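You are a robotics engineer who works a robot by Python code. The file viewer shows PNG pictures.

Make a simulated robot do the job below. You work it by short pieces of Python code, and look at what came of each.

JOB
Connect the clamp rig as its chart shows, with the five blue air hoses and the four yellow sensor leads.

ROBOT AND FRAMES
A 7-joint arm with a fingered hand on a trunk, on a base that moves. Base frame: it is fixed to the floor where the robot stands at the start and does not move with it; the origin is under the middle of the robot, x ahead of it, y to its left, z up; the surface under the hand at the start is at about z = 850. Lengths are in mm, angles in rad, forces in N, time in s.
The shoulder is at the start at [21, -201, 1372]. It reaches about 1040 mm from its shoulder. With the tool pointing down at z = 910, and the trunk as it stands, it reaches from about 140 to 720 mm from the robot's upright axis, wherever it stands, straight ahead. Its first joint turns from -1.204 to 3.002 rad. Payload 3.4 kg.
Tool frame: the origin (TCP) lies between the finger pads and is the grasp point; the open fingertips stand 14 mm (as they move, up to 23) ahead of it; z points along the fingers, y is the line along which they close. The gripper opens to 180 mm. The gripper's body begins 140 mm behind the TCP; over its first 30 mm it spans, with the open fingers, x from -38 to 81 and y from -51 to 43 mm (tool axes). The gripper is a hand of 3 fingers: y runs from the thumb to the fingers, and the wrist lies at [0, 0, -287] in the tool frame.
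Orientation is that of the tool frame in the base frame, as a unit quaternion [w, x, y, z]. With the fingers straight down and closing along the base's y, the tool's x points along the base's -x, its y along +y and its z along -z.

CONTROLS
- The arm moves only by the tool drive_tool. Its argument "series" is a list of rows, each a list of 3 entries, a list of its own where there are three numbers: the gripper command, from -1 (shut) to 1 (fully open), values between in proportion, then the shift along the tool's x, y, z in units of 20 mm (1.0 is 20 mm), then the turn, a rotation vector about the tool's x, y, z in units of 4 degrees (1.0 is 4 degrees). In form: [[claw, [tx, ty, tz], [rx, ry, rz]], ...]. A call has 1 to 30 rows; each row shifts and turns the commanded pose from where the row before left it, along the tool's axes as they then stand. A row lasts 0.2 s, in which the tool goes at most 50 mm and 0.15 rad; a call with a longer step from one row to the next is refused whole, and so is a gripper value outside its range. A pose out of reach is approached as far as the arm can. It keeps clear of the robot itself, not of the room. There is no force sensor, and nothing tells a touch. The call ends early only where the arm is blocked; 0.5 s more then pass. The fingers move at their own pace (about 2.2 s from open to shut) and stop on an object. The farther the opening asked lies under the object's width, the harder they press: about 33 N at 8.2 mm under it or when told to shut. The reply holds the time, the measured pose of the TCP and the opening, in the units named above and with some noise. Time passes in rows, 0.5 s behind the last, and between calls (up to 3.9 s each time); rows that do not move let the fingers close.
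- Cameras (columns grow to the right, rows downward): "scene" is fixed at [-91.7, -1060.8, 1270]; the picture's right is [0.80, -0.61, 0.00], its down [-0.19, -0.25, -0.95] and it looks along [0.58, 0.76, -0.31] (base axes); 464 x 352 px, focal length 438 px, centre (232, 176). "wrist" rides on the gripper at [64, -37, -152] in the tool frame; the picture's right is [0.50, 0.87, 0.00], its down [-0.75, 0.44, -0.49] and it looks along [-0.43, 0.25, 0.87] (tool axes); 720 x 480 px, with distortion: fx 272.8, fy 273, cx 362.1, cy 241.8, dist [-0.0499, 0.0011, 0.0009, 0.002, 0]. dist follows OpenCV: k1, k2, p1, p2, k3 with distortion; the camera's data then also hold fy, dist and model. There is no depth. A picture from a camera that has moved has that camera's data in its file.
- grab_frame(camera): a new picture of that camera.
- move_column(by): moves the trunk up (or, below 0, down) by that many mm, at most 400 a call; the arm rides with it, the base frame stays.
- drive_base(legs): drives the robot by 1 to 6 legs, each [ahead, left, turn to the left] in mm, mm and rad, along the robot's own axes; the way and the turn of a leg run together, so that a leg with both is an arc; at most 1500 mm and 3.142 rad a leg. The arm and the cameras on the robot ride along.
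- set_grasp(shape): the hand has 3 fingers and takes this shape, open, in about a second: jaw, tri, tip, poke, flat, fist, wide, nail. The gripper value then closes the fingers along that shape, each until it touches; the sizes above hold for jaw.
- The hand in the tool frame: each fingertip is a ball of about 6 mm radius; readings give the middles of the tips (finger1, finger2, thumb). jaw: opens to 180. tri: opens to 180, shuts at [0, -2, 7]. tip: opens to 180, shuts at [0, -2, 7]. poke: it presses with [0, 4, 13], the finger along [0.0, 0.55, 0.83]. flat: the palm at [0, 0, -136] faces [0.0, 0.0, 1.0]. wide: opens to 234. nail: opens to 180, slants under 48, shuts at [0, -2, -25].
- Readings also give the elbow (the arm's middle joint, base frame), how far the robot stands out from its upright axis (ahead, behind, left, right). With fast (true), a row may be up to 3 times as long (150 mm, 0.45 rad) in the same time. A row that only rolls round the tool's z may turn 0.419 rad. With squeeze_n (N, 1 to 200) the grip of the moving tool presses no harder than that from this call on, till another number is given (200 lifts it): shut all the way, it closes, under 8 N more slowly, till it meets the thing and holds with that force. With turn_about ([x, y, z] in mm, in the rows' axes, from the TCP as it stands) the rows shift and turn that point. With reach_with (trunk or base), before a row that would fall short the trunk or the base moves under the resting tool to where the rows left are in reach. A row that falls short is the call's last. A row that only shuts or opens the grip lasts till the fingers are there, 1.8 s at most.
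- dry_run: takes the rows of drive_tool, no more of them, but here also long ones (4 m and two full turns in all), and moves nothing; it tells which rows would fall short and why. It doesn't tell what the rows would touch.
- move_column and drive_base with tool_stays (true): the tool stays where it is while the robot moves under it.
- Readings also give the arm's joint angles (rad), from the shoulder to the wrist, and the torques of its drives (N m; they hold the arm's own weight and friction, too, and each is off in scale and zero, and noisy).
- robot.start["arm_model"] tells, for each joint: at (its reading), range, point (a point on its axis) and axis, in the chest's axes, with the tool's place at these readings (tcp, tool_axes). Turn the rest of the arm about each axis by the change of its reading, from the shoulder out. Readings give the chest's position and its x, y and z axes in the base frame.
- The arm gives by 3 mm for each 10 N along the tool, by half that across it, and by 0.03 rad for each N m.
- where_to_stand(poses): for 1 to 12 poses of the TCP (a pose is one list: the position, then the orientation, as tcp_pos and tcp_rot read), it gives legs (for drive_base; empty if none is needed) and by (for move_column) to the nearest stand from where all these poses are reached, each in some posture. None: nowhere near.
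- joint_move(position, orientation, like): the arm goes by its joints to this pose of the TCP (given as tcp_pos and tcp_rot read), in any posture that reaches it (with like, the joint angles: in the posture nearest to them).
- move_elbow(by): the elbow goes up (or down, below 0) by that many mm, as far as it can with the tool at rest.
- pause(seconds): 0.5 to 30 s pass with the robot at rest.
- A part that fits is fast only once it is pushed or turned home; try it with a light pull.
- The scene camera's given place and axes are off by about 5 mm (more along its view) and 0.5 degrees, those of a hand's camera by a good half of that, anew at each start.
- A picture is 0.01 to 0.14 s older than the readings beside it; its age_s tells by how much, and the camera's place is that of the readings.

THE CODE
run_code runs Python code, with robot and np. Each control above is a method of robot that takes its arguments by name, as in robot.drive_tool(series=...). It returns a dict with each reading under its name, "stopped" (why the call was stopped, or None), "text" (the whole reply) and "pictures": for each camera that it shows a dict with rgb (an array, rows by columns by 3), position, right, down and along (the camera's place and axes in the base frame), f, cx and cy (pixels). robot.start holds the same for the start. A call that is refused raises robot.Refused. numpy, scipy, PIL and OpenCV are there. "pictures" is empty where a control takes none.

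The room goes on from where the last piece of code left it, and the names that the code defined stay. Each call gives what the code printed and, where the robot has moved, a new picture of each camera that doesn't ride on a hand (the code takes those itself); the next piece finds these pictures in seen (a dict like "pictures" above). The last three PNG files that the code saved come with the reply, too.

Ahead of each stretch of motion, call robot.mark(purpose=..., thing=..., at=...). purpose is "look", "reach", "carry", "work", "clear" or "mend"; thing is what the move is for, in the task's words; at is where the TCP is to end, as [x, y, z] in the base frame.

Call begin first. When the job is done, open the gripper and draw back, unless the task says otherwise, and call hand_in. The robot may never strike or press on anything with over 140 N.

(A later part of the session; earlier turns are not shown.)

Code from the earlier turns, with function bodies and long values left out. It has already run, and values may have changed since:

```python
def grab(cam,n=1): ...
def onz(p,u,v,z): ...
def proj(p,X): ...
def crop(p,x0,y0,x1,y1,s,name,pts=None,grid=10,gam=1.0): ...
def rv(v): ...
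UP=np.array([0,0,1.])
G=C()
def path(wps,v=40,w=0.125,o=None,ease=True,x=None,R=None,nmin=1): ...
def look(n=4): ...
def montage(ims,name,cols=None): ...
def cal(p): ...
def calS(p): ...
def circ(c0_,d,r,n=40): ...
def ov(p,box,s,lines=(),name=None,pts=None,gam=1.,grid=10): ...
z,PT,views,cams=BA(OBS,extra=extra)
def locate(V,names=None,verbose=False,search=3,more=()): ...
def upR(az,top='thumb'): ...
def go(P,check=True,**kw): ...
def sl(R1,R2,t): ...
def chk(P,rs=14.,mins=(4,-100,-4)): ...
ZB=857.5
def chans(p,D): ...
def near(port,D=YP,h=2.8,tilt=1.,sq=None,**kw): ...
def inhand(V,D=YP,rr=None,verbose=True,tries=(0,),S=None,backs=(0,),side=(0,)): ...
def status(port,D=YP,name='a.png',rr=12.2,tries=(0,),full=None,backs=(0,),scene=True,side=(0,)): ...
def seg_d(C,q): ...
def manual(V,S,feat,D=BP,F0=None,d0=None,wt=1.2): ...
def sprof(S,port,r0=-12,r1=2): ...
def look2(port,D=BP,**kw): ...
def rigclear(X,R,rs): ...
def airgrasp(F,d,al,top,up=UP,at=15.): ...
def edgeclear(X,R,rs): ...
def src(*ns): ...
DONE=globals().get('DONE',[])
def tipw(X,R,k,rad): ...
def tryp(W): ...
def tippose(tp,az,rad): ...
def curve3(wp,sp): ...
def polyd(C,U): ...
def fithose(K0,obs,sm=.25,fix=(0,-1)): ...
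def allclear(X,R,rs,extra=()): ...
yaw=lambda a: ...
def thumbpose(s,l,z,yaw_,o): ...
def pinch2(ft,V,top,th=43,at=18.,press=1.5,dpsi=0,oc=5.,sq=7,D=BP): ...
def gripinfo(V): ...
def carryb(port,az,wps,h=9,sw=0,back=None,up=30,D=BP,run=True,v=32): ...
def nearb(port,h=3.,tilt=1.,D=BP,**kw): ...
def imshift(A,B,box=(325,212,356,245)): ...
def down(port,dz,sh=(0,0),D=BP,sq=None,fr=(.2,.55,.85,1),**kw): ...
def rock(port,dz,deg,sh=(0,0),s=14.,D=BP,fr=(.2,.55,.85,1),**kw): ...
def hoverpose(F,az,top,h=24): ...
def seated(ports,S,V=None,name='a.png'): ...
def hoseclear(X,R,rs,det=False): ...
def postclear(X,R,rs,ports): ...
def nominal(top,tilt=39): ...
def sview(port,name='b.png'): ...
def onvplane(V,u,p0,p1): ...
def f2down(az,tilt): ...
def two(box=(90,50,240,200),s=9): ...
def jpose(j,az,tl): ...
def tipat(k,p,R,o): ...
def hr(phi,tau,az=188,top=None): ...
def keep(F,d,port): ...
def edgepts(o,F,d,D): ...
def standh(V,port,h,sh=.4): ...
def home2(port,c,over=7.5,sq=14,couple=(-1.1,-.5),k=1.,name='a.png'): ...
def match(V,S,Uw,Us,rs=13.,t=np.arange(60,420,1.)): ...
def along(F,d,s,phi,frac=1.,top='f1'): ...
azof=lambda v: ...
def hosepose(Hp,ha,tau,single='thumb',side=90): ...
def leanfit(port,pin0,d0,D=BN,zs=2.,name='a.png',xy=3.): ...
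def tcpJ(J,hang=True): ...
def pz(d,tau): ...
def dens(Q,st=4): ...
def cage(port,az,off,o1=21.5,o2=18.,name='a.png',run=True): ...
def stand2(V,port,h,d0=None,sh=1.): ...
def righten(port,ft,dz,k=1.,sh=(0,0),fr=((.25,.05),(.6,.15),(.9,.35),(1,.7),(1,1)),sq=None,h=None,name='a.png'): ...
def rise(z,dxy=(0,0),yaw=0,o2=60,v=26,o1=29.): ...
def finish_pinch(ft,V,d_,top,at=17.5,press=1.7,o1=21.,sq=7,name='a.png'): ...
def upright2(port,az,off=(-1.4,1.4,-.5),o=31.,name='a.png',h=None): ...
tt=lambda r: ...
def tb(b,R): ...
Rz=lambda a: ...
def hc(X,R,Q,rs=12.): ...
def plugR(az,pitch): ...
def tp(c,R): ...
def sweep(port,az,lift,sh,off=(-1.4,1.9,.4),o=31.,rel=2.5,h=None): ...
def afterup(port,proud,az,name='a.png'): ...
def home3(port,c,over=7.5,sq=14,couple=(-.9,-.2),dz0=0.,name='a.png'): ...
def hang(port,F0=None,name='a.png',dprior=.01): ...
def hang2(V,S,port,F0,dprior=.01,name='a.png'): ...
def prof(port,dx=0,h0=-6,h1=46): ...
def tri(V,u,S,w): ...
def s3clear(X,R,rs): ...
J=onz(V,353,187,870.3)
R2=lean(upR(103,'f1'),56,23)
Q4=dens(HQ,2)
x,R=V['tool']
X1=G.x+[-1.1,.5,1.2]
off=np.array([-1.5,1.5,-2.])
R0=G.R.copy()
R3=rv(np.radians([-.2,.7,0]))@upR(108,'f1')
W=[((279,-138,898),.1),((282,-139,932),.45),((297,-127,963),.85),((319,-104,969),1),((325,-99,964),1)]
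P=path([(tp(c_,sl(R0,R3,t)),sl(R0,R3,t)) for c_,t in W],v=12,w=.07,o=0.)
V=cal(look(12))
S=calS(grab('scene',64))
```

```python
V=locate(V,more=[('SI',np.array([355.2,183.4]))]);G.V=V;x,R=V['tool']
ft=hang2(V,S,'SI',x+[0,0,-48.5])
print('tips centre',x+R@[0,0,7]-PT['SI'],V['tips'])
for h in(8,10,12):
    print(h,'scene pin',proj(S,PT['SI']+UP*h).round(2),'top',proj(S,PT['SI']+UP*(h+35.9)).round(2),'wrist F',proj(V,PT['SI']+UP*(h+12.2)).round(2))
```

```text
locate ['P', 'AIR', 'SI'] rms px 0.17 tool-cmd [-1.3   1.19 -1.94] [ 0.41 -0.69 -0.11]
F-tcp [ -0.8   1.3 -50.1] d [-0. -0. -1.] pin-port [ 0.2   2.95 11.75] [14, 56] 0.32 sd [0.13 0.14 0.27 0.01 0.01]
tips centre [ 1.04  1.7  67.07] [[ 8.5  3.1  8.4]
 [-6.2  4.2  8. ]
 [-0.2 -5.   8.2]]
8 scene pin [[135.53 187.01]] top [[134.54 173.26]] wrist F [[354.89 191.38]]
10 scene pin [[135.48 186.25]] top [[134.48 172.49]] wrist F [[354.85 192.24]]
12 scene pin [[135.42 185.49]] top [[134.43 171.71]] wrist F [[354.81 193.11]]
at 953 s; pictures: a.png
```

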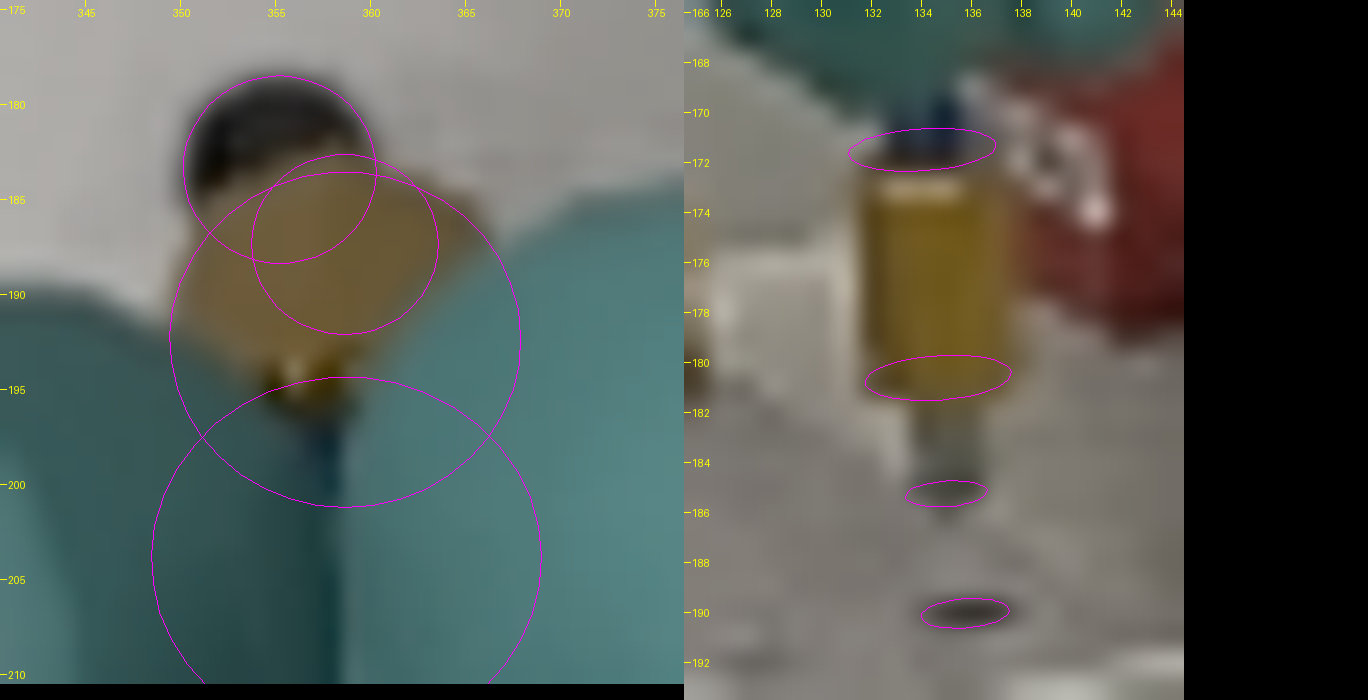

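```python
robot.mark(purpose='work',thing='fourth blue air hose into SLIDE IN',at=(G.x+[0,-3,-24]).tolist())
X0=G.x.copy();d=np.array([0,-2.9,-7.7])
go([(X0+d*[a,a,b],G.R,0.) for a,b in((.3,.2),(.75,.6),(.95,.9),(1,1))])
for i in range(8):look(1)
V=locate(cal(look(12)));S=calS(grab('scene',64));G.V,G.S=V,S;x,R=V['tool']
ft=hang2(V,S,'SI',x+[-.8,1.3,-50.5]);print('tips centre',x+R@[0,0,7]-PT['SI'])
```

```text
t 954.2 stop None tcp [ 326.  -104.   962.8] err [-0.59 -0.62 -2.5 ] rot err [ 0.5  -0.57 -0.09] open 0.0
  tips [[8.5, 3.1, 8.4], [-6.2, 4.2, 8.0], [-0.2, -5.0, 8.2]] q [0.981, 1.6, -1.497, 1.948, 1.381, -1.087, -0.435]
locate ['P', 'AIR'] rms px 0.10 tool-cmd [-2.29  0.64 -1.78] [ 0.49 -0.68 -0.1 ]
F-tcp [ -0.5   0.8 -50.9] d [-0.01  0.   -1.  ] pin-port [-0.57 -0.99  3.44] [13, 55] 0.33 sd [0.15 0.16 0.28 0.01 0.01]
tips centre [ 0.05 -1.74 59.52]
at 955 s; pictures: scene, a.png
```

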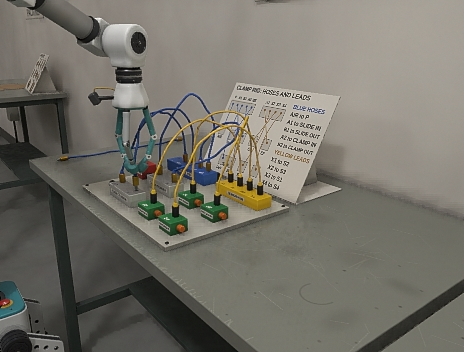

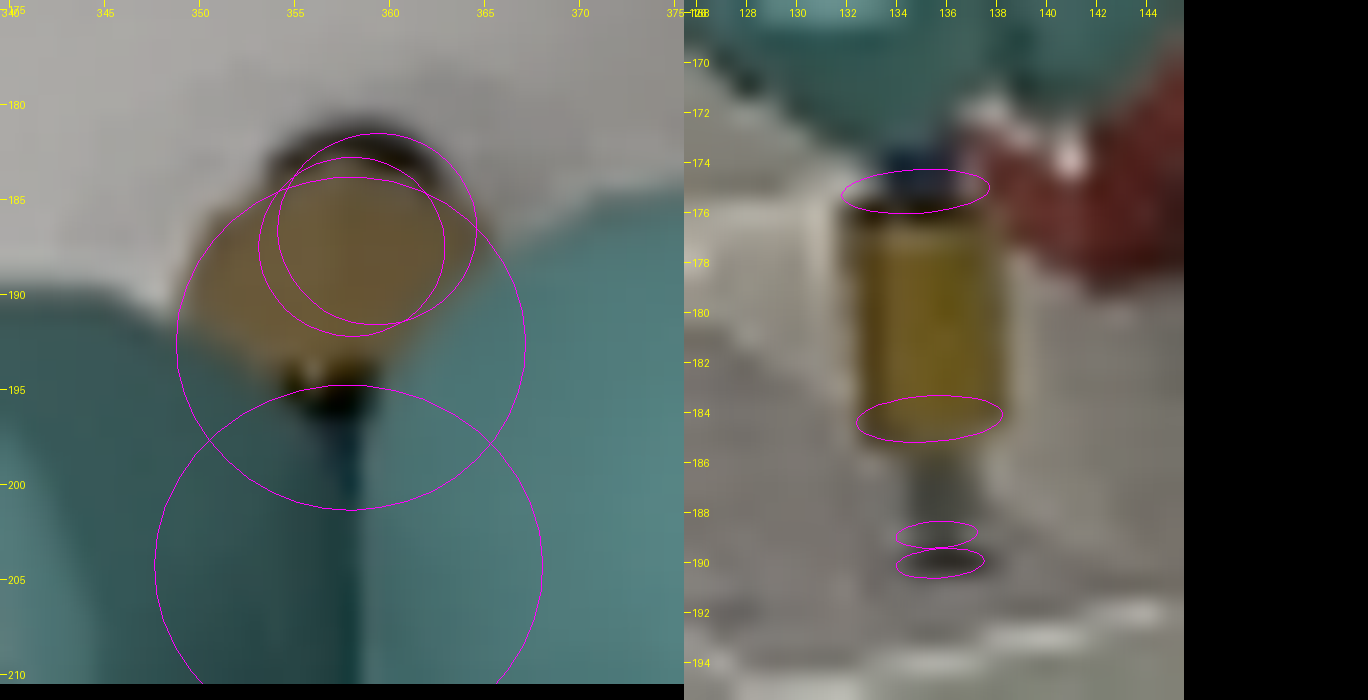

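```python
def peek(port='SI',name='a.png',hs=(0,)):
    V=locate(cal(look(12)));S=calS(grab('scene',64));G.V,G.S=V,S;x,R=V['tool'];u=proj(S,PT[port])[0].round()
    print('tips centre-port',(x+R@[0,0,7]-PT[port]).round(1),'defl',(x-G.x).round(1),'tips',V['tips'].tolist())
    L=[circ(PT[port]+UP*(h+k),UP,7.3) for h in hs for k in(0,23.7)]
    montage([crop(V,335,170,385,220,12,None,grid=5,gam=.7),crop(S,u[0]-10,u[1]-20,u[0]+10,u[1]+4,25,None,grid=2,gam=.8),ov(S,(u[0]-10,u[1]-20,u[0]+10,u[1]+4),25,L,grid=2,gam=.8)],name,3);return V,S
X0=G.x.copy();d=np.array([.3,.4,-7.])
go([(X0+d*[a,a,b],G.R,0.) for a,b in((.6,.2),(1,.55),(1,.85),(1,1))])
V,S=peek(hs=(8.5,))
```

```text
t 956.5 stop None tcp [ 324.8 -104.   957. ] err [-2.09 -1.02 -1.3 ] rot err [ 0.45 -0.68 -0.09] open 0.0
  tips [[6.8, 3.3, 8.2], [-6.2, 4.2, 8.0], [-0.2, -5.0, 8.2]] q [0.972, 1.592, -1.503, 1.939, 1.374, -1.075, -0.431]
locate ['P', 'AIR'] rms px 0.06 tool-cmd [-2.57  0.17  0.13] [ 0.49 -0.59 -0.09]
tips centre-port [ 0.1 -1.8 54.4] defl [-2.6  0.2  0.1] tips [[6.8, 3.3, 8.2], [-6.2, 4.2, 8.0], [-0.2, -5.0, 8.2]]
at 957 s; pictures: scene, a.png
```

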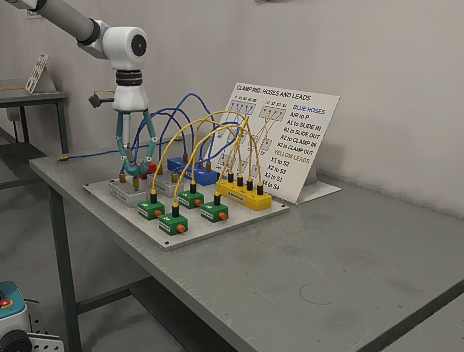

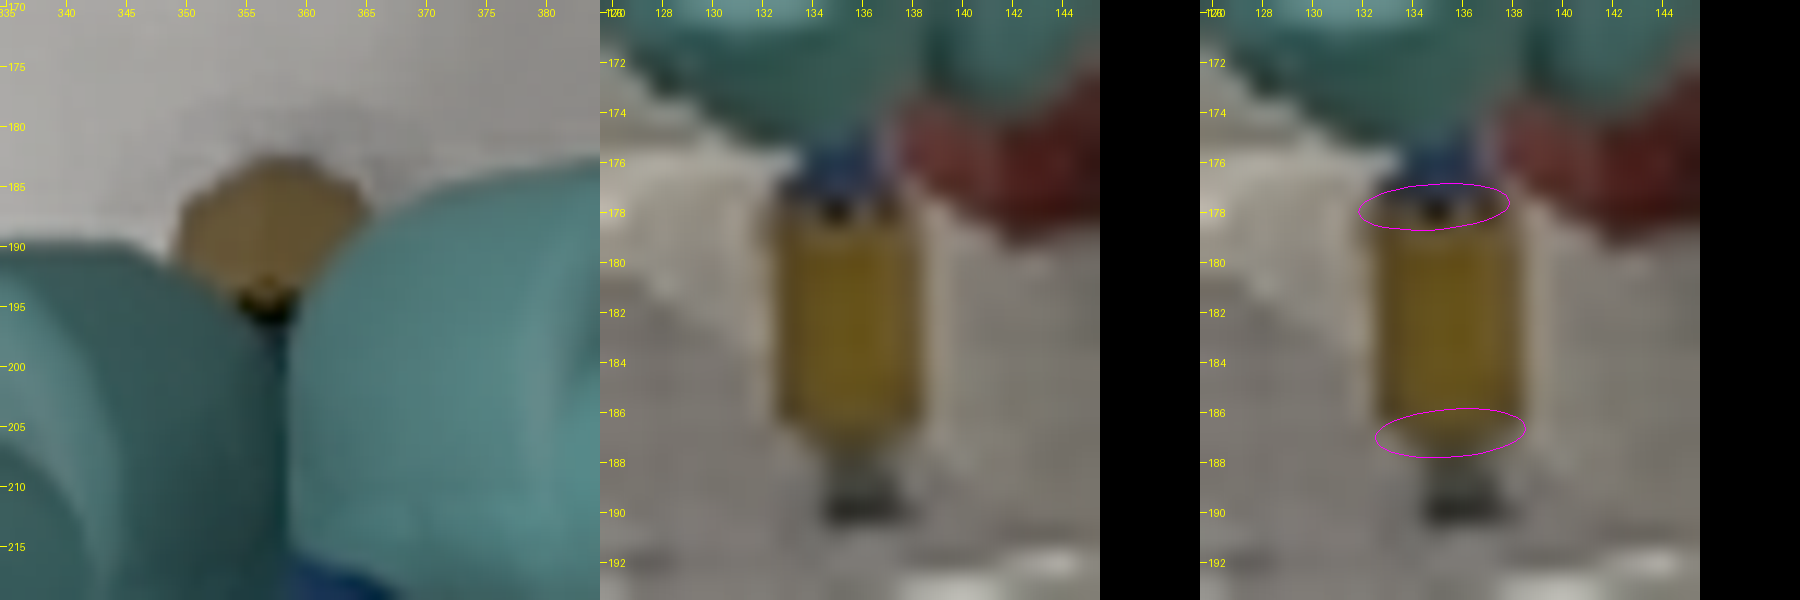

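```python
G.off=np.array([-2.3,.6,-1.8])
X0=G.x.copy();d=np.array([.3,1.1,-4.5])
go([(X0+d*[a,a,b],G.R,0.) for a,b in((.7,.1),(1,.4),(1,.75),(1,1))],squeeze_n=18)
V,S=peek(hs=(6,))
```

```text
t 957.7 stop None tcp [ 326.7 -100.3  953.6] err [-0.49  1.58 -0.2 ] rot err [ 0.45 -0.68 -0.09] open 0.0
  tips [[8.4, 1.7, 8.5], [-4.8, 3.2, 8.4], [0.3, -3.0, 7.5]] q [0.967, 1.588, -1.504, 1.939, 1.37, -1.068, -0.428]
locate ['P', 'AIR'] rms px 0.11 tool-cmd [-2.72  1.21  1.63] [ 0.42 -0.66 -0.1 ]
tips centre-port [ 0.2  0.3 51.4] defl [-2.7  1.2  1.6] tips [[8.4, 1.7, 8.5], [-4.8, 3.2, 8.4], [0.3, -3.0, 7.5]]
at 958 s; pictures: scene, a.png
```

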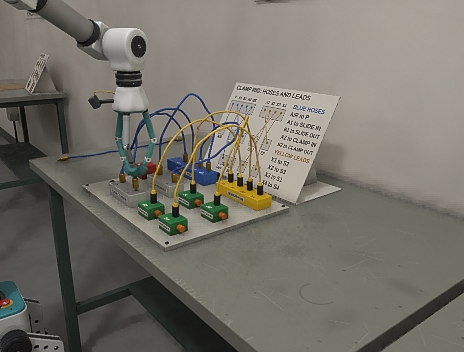

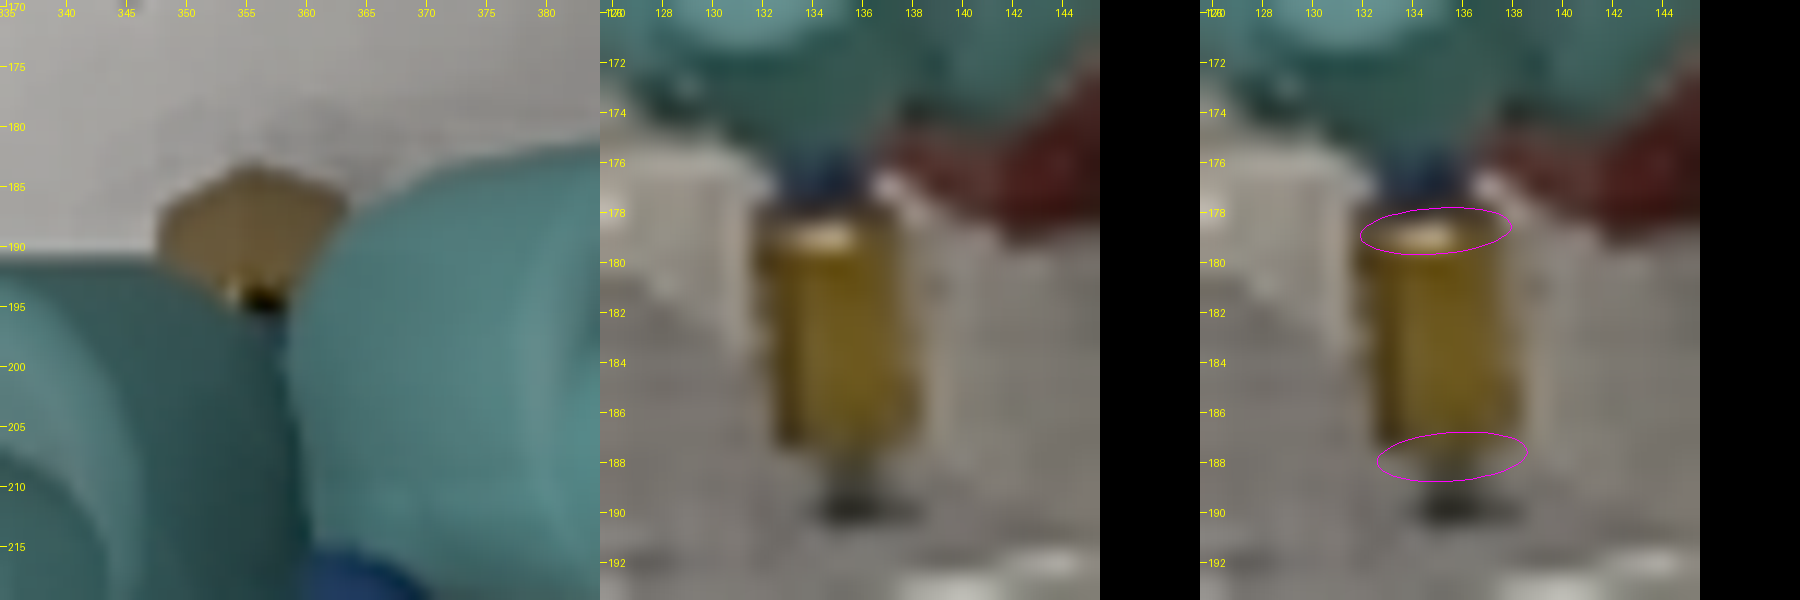

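```python
X0=G.x.copy();d=np.array([1.5,-.2,-4.])
go([(X0+d*[a,a,b],G.R,0.) for a,b in((.7,.05),(1,.35),(1,.75),(1,1))])
V,S=peek(hs=(4,))
```

```text
t 958.8 stop None tcp [ 327.9 -102.9  950. ] err [-0.79 -0.82  0.2 ] rot err [ 0.35 -0.63 -0.09] open 0.0
  tips [[8.4, 1.7, 8.5], [-4.8, 3.2, 8.4], [0.3, -3.0, 7.5]] q [0.963, 1.58, -1.506, 1.925, 1.368, -1.063, -0.429]
locate ['P', 'AIR'] rms px 0.13 tool-cmd [-1.67  0.25  1.58] [ 0.47 -0.81 -0.07]
tips centre-port [ 2.8 -0.8 47.4] defl [-1.7  0.3  1.6] tips [[8.4, 1.7, 8.5], [-4.8, 3.2, 8.4], [0.3, -3.0, 7.5]]
at 959 s; pictures: scene, a.png
```

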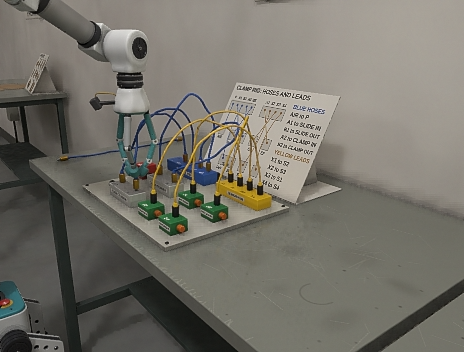

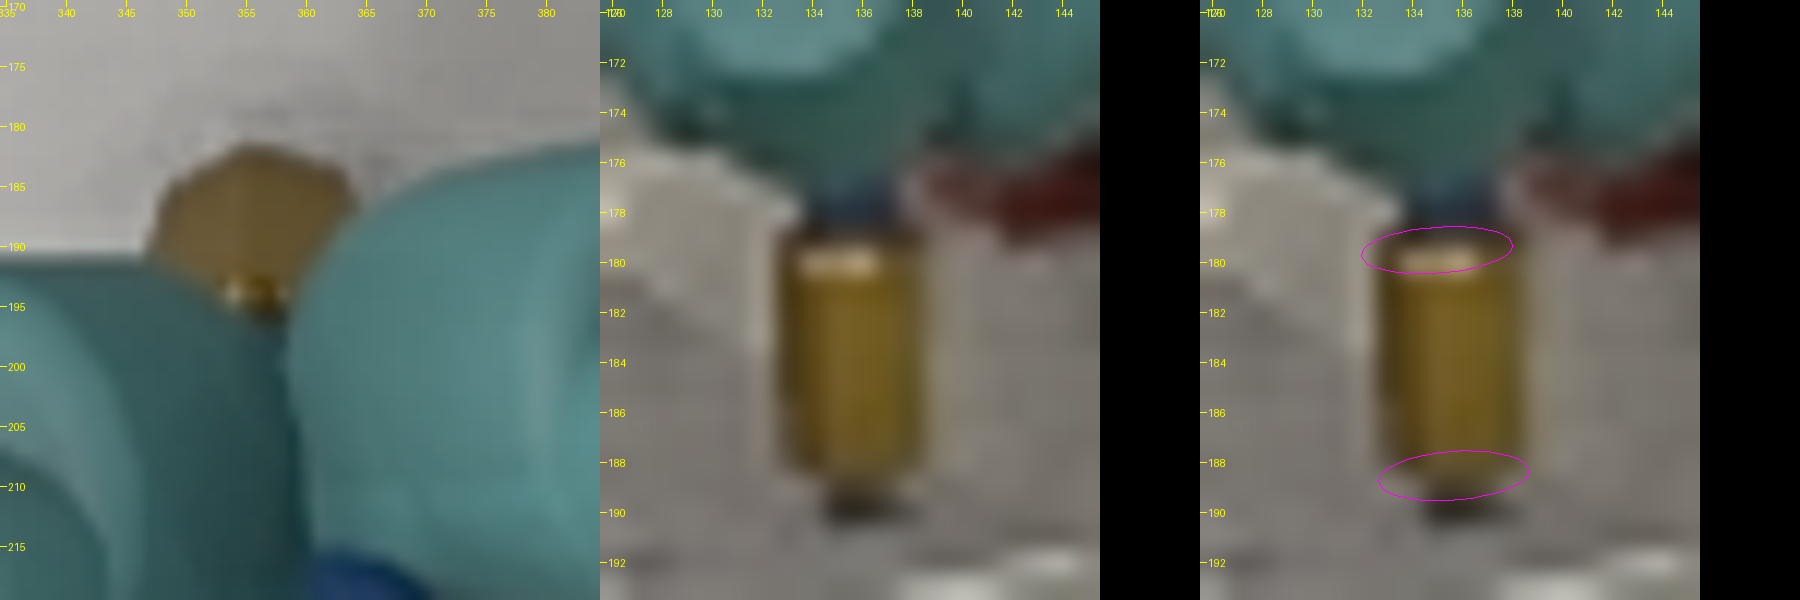

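```python
X0=G.x.copy();d=np.array([-.7,0,-7.])
go([(X0+d*[a,a,b],G.R,0.) for a,b in((.5,.15),(1,.42),(1,.7),(1,.9),(1,1))])
V,S=peek(hs=(0,))
```

```text
t 960.0 stop None tcp [ 329.2 -101.9  945.7] err [1.21 0.18 2.9 ] rot err [ 0.37 -0.89 -0.09] open 0.0
  tips [[7.5, 3.3, 8.4], [-4.8, 3.2, 8.4], [0.3, -3.0, 7.5]] q [0.956, 1.573, -1.51, 1.916, 1.361, -1.051, -0.428]
locate ['P', 'AIR'] rms px 0.13 tool-cmd [-0.42  0.6   4.47] [ 0.37 -0.9  -0.13]
tips centre-port [ 3.3 -0.5 43.3] defl [-0.4  0.6  4.5] tips [[7.5, 3.3, 8.4], [-4.8, 3.2, 8.4], [0.3, -3.0, 7.5]]
at 960 s; pictures: scene, a.png
```

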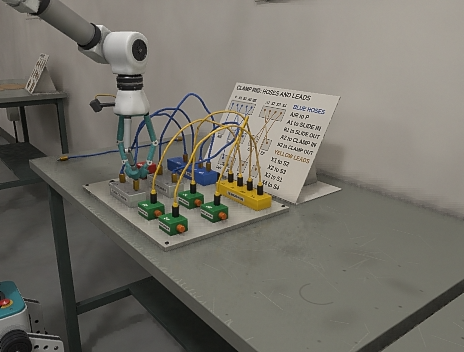

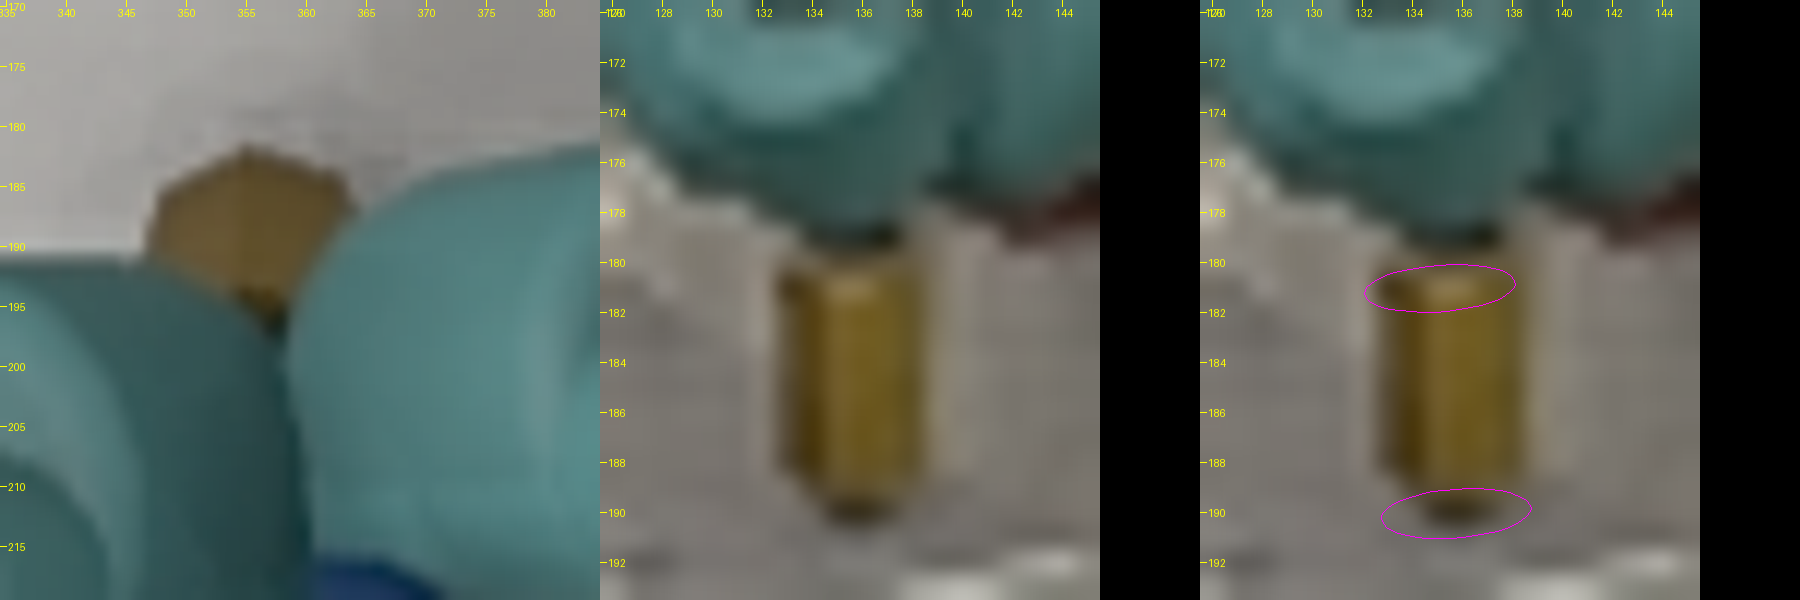

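```python
X0=G.x.copy();d=np.array([-2.2,0,-1.2])
go([(X0+d*[a,a,b],G.R,0.) for a,b in((.4,0),(.8,.3),(1,.8),(1,1))])
V,S=peek(hs=(0,))
```

```text
t 961.0 stop None tcp [ 327.6 -101.8  943.6] err [1.81 0.28 2.  ] rot err [ 0.37 -0.89 -0.09] open 0.0
  tips [[7.5, 3.3, 8.4], [-4.8, 3.2, 8.4], [0.3, -3.0, 7.5]] q [0.951, 1.576, -1.513, 1.918, 1.36, -1.044, -0.428]
locate ['P', 'AIR'] rms px 0.12 tool-cmd [-0.65  0.3   3.33] [ 0.38 -0.84 -0.09]
tips centre-port [ 0.9 -0.8 40.9] defl [-0.7  0.3  3.3] tips [[7.5, 3.3, 8.4], [-4.8, 3.2, 8.4], [0.3, -3.0, 7.5]]
at 961 s; pictures: scene, a.png
```

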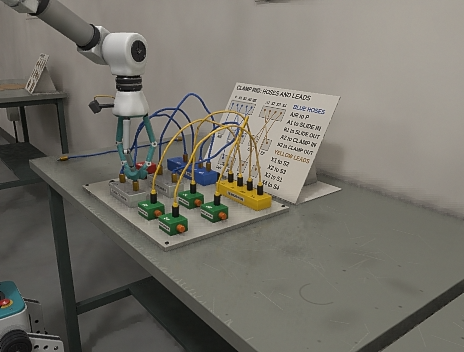

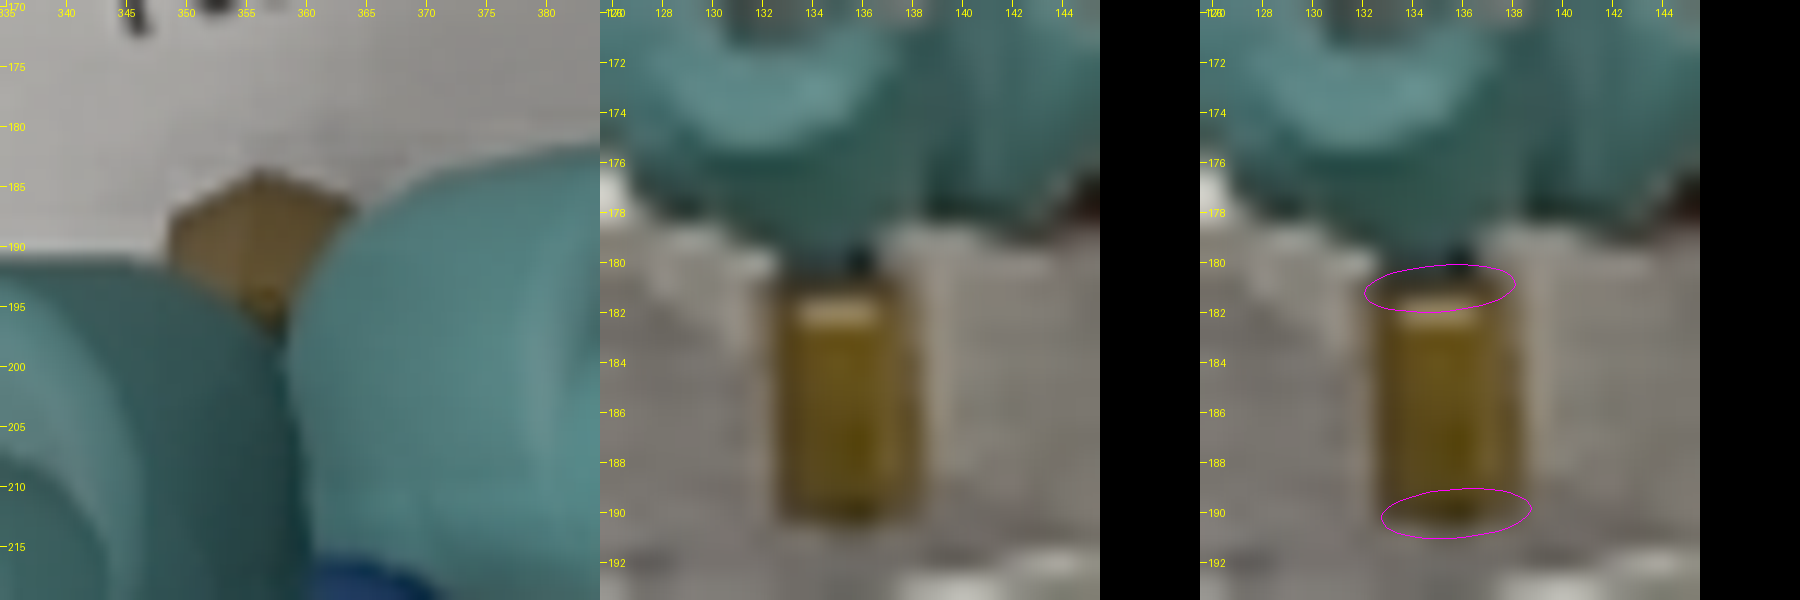

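```python
X0=G.x.copy()
go([(X0+[-.2,0,-1.],G.R,0.),(X0+[-.2,0,-1.],G.R,0.)]+[(X0+np.array([2.0,.3,8.2])*t,G.R,0.) for t in(.35,.7,.92,1)])
V,S=peek(hs=(0,))
```

```text
t 962.4 stop None tcp [ 326.5 -102.1  947.6] err [-1.29 -0.32 -2.2 ] rot err [ 0.6  -0.61 -0.09] open 0.0
  tips [[7.5, 1.7, 7.8], [-4.8, 3.2, 8.4], [-0.2, -3.9, 6.7]] q [0.955, 1.58, -1.504, 1.929, 1.365, -1.056, -0.426]
locate ['P', 'AIR'] rms px 0.16 tool-cmd [-2.55  0.27 -1.45] [ 0.5  -0.61 -0.02]
tips centre-port [ 1.  -0.5 44.4] defl [-2.6  0.3 -1.4] tips [[7.5, 1.7, 7.8], [-4.8, 3.2, 8.4], [-0.2, -3.9, 6.7]]
at 962 s; pictures: scene, a.png
```

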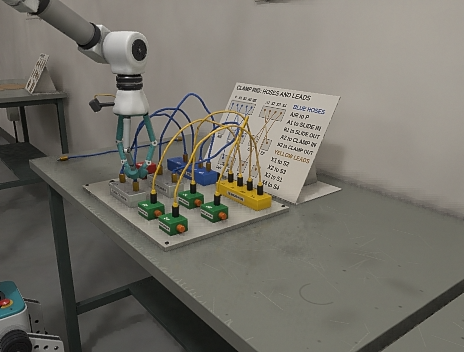

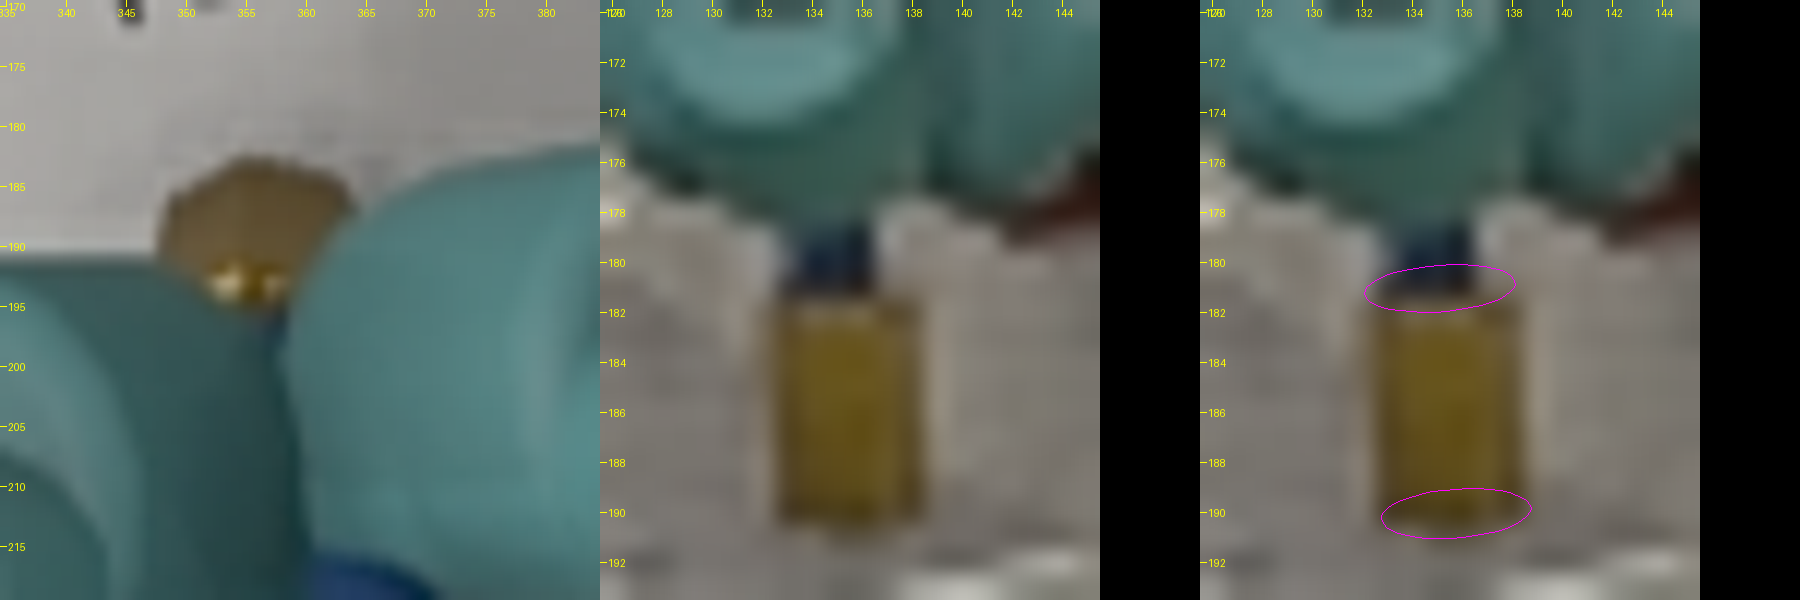

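```python
X0=G.x.copy()
go([(X0+np.array([.6,0,3.6])*t,G.R,0.) for t in(.5,.9,1)])
V,S=peek(hs=(0,))
```

```text
t 963.2 stop None tcp [ 327.1 -100.8  948.9] err [-1.29  0.98 -4.5 ] rot err [ 0.6  -0.61 -0.09] open 0.0
  tips [[7.5, 1.7, 7.8], [-4.8, 3.2, 8.4], [-0.3, -3.4, 7.2]] q [0.956, 1.581, -1.503, 1.93, 1.365, -1.061, -0.426]
locate ['P', 'AIR'] rms px 0.06 tool-cmd [-2.94  0.02 -2.76] [ 0.48 -0.47 -0.07]
tips centre-port [ 1.2 -0.8 46.6] defl [-2.9  0.  -2.8] tips [[7.5, 1.7, 7.8], [-4.8, 3.2, 8.4], [-0.3, -3.4, 7.2]]
at 963 s; pictures: scene, a.png
```

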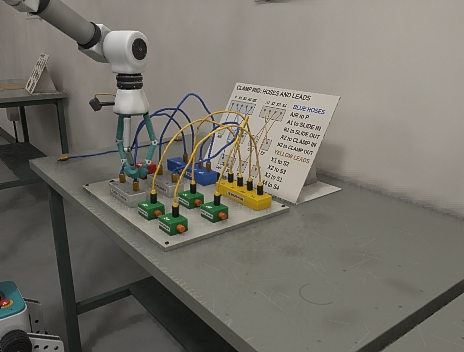

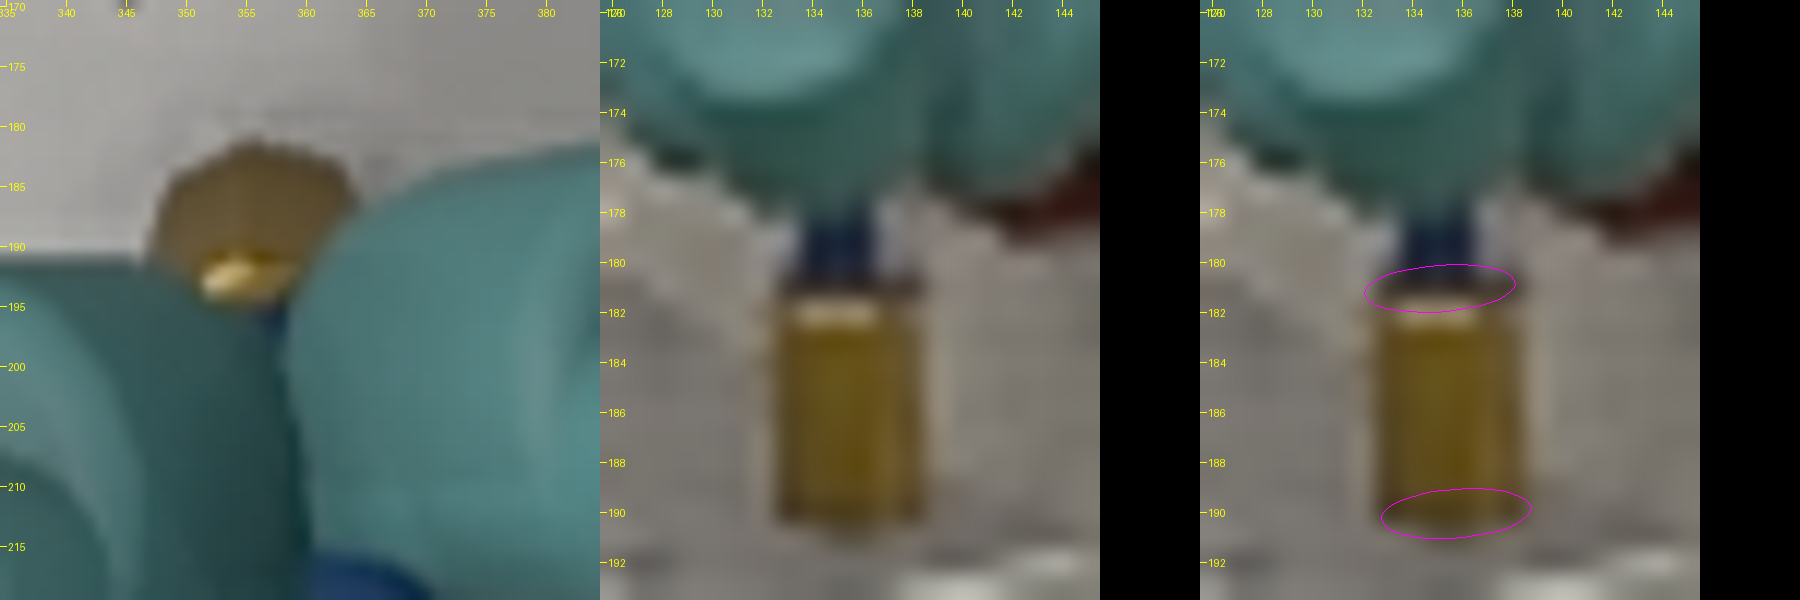

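```python
DONE.append('SI')
V=G.V;S=G.S
crop(V,0,0,720,480,2,'a.png',grid=50,gam=.8);crop(S,50,85,215,215,8,'b.png',grid=10,gam=.8)
print(onz(S,61.5,157.7,ZB),onz(S,68,157.3,ZB))
print([k for k in vars(G)])
```

```text
[302.48 456.84 857.5 ] [322.14 448.62 857.5 ]
['x', 'R', 'o', 'last', 'log', 'F', 'd', 'brad', 'off', 'V', 'ft', 'pin', 'top', 'S', 'thing', 'proud', 'h1', 'P', 'hf', 'J', 'f4']
at 963 s; pictures: a.png, b.png
```

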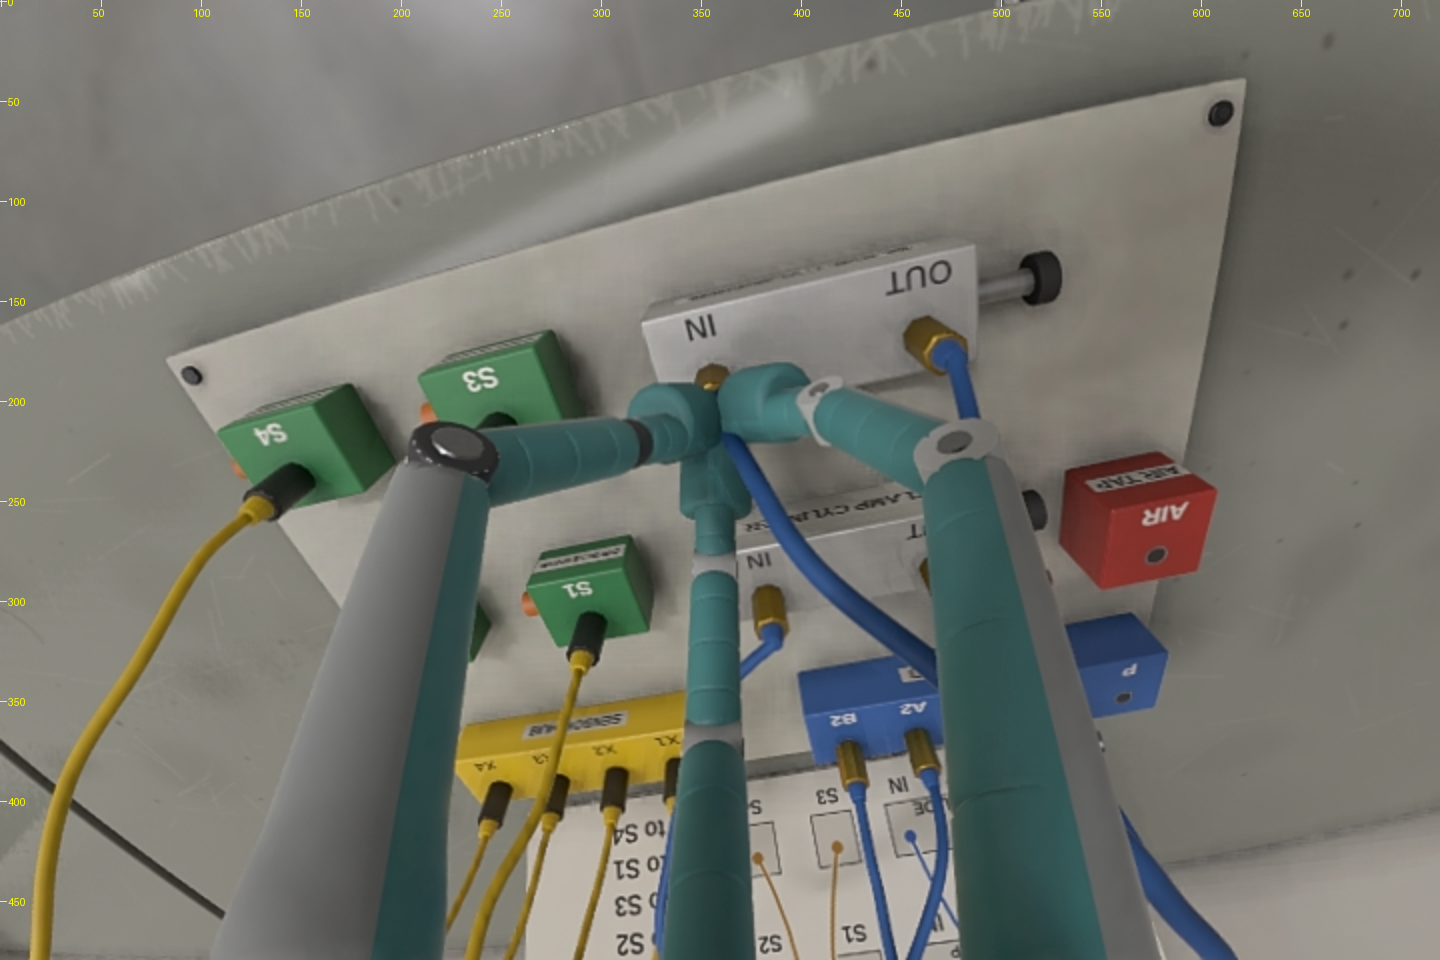

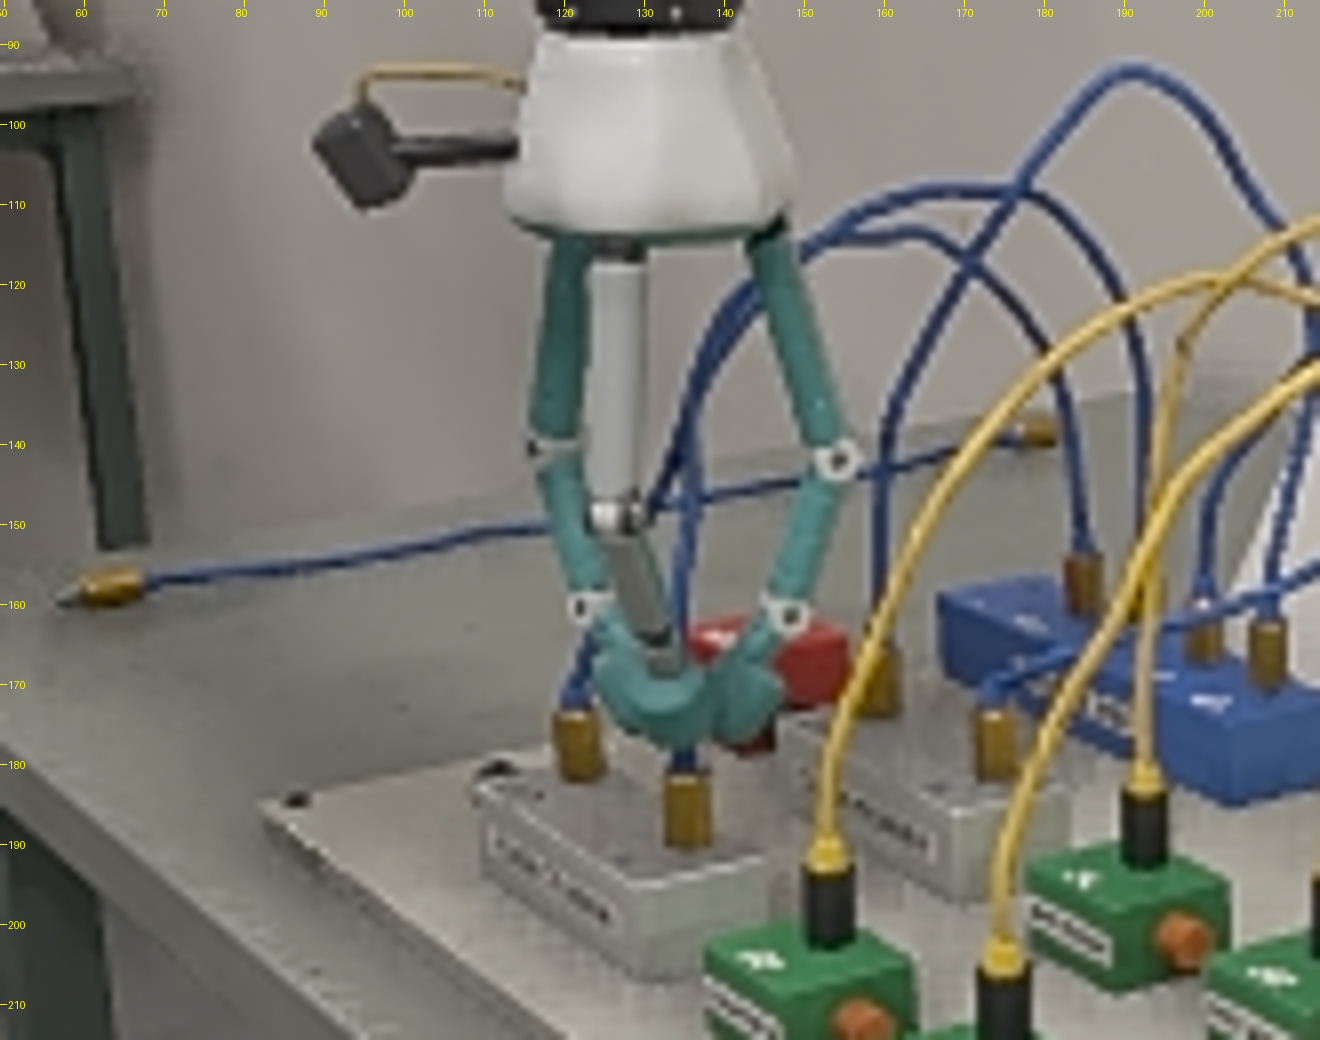

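```python
X0=G.x+[0,0,-2.5]
P=[(X0,G.R,32.)]+path([(X0+[-12,-13,4],G.R),(X0+[-42,-30,22],G.R)],v=13,o=32.,x=X0)
print([min(hoseclear(x,R,22)['y3']) for x,R,o in P])
robot.mark(purpose='clear',thing='fourth blue air hose at SLIDE IN',at=P[-1][0].tolist())
go(P,squeeze_n=5)
V,S=two(box=(50,85,215,215),s=8)
```

```text
[62, 60, 58, 58, 56, 52, 52]
t 965.1 stop None tcp [ 285.7 -132.2  969.2] err [-0.69 -0.42 -3.7 ] rot err [ 0.45 -0.68 -0.09] open 33.6
  tips [[20.7, 11.1, 7.1], [-20.3, 10.4, 7.2], [0.0, -22.8, 7.6]] q [0.958, 1.71, -1.504, 1.981, 1.417, -1.044, -0.515]
at 965 s; pictures: scene, a.png, b.png
```

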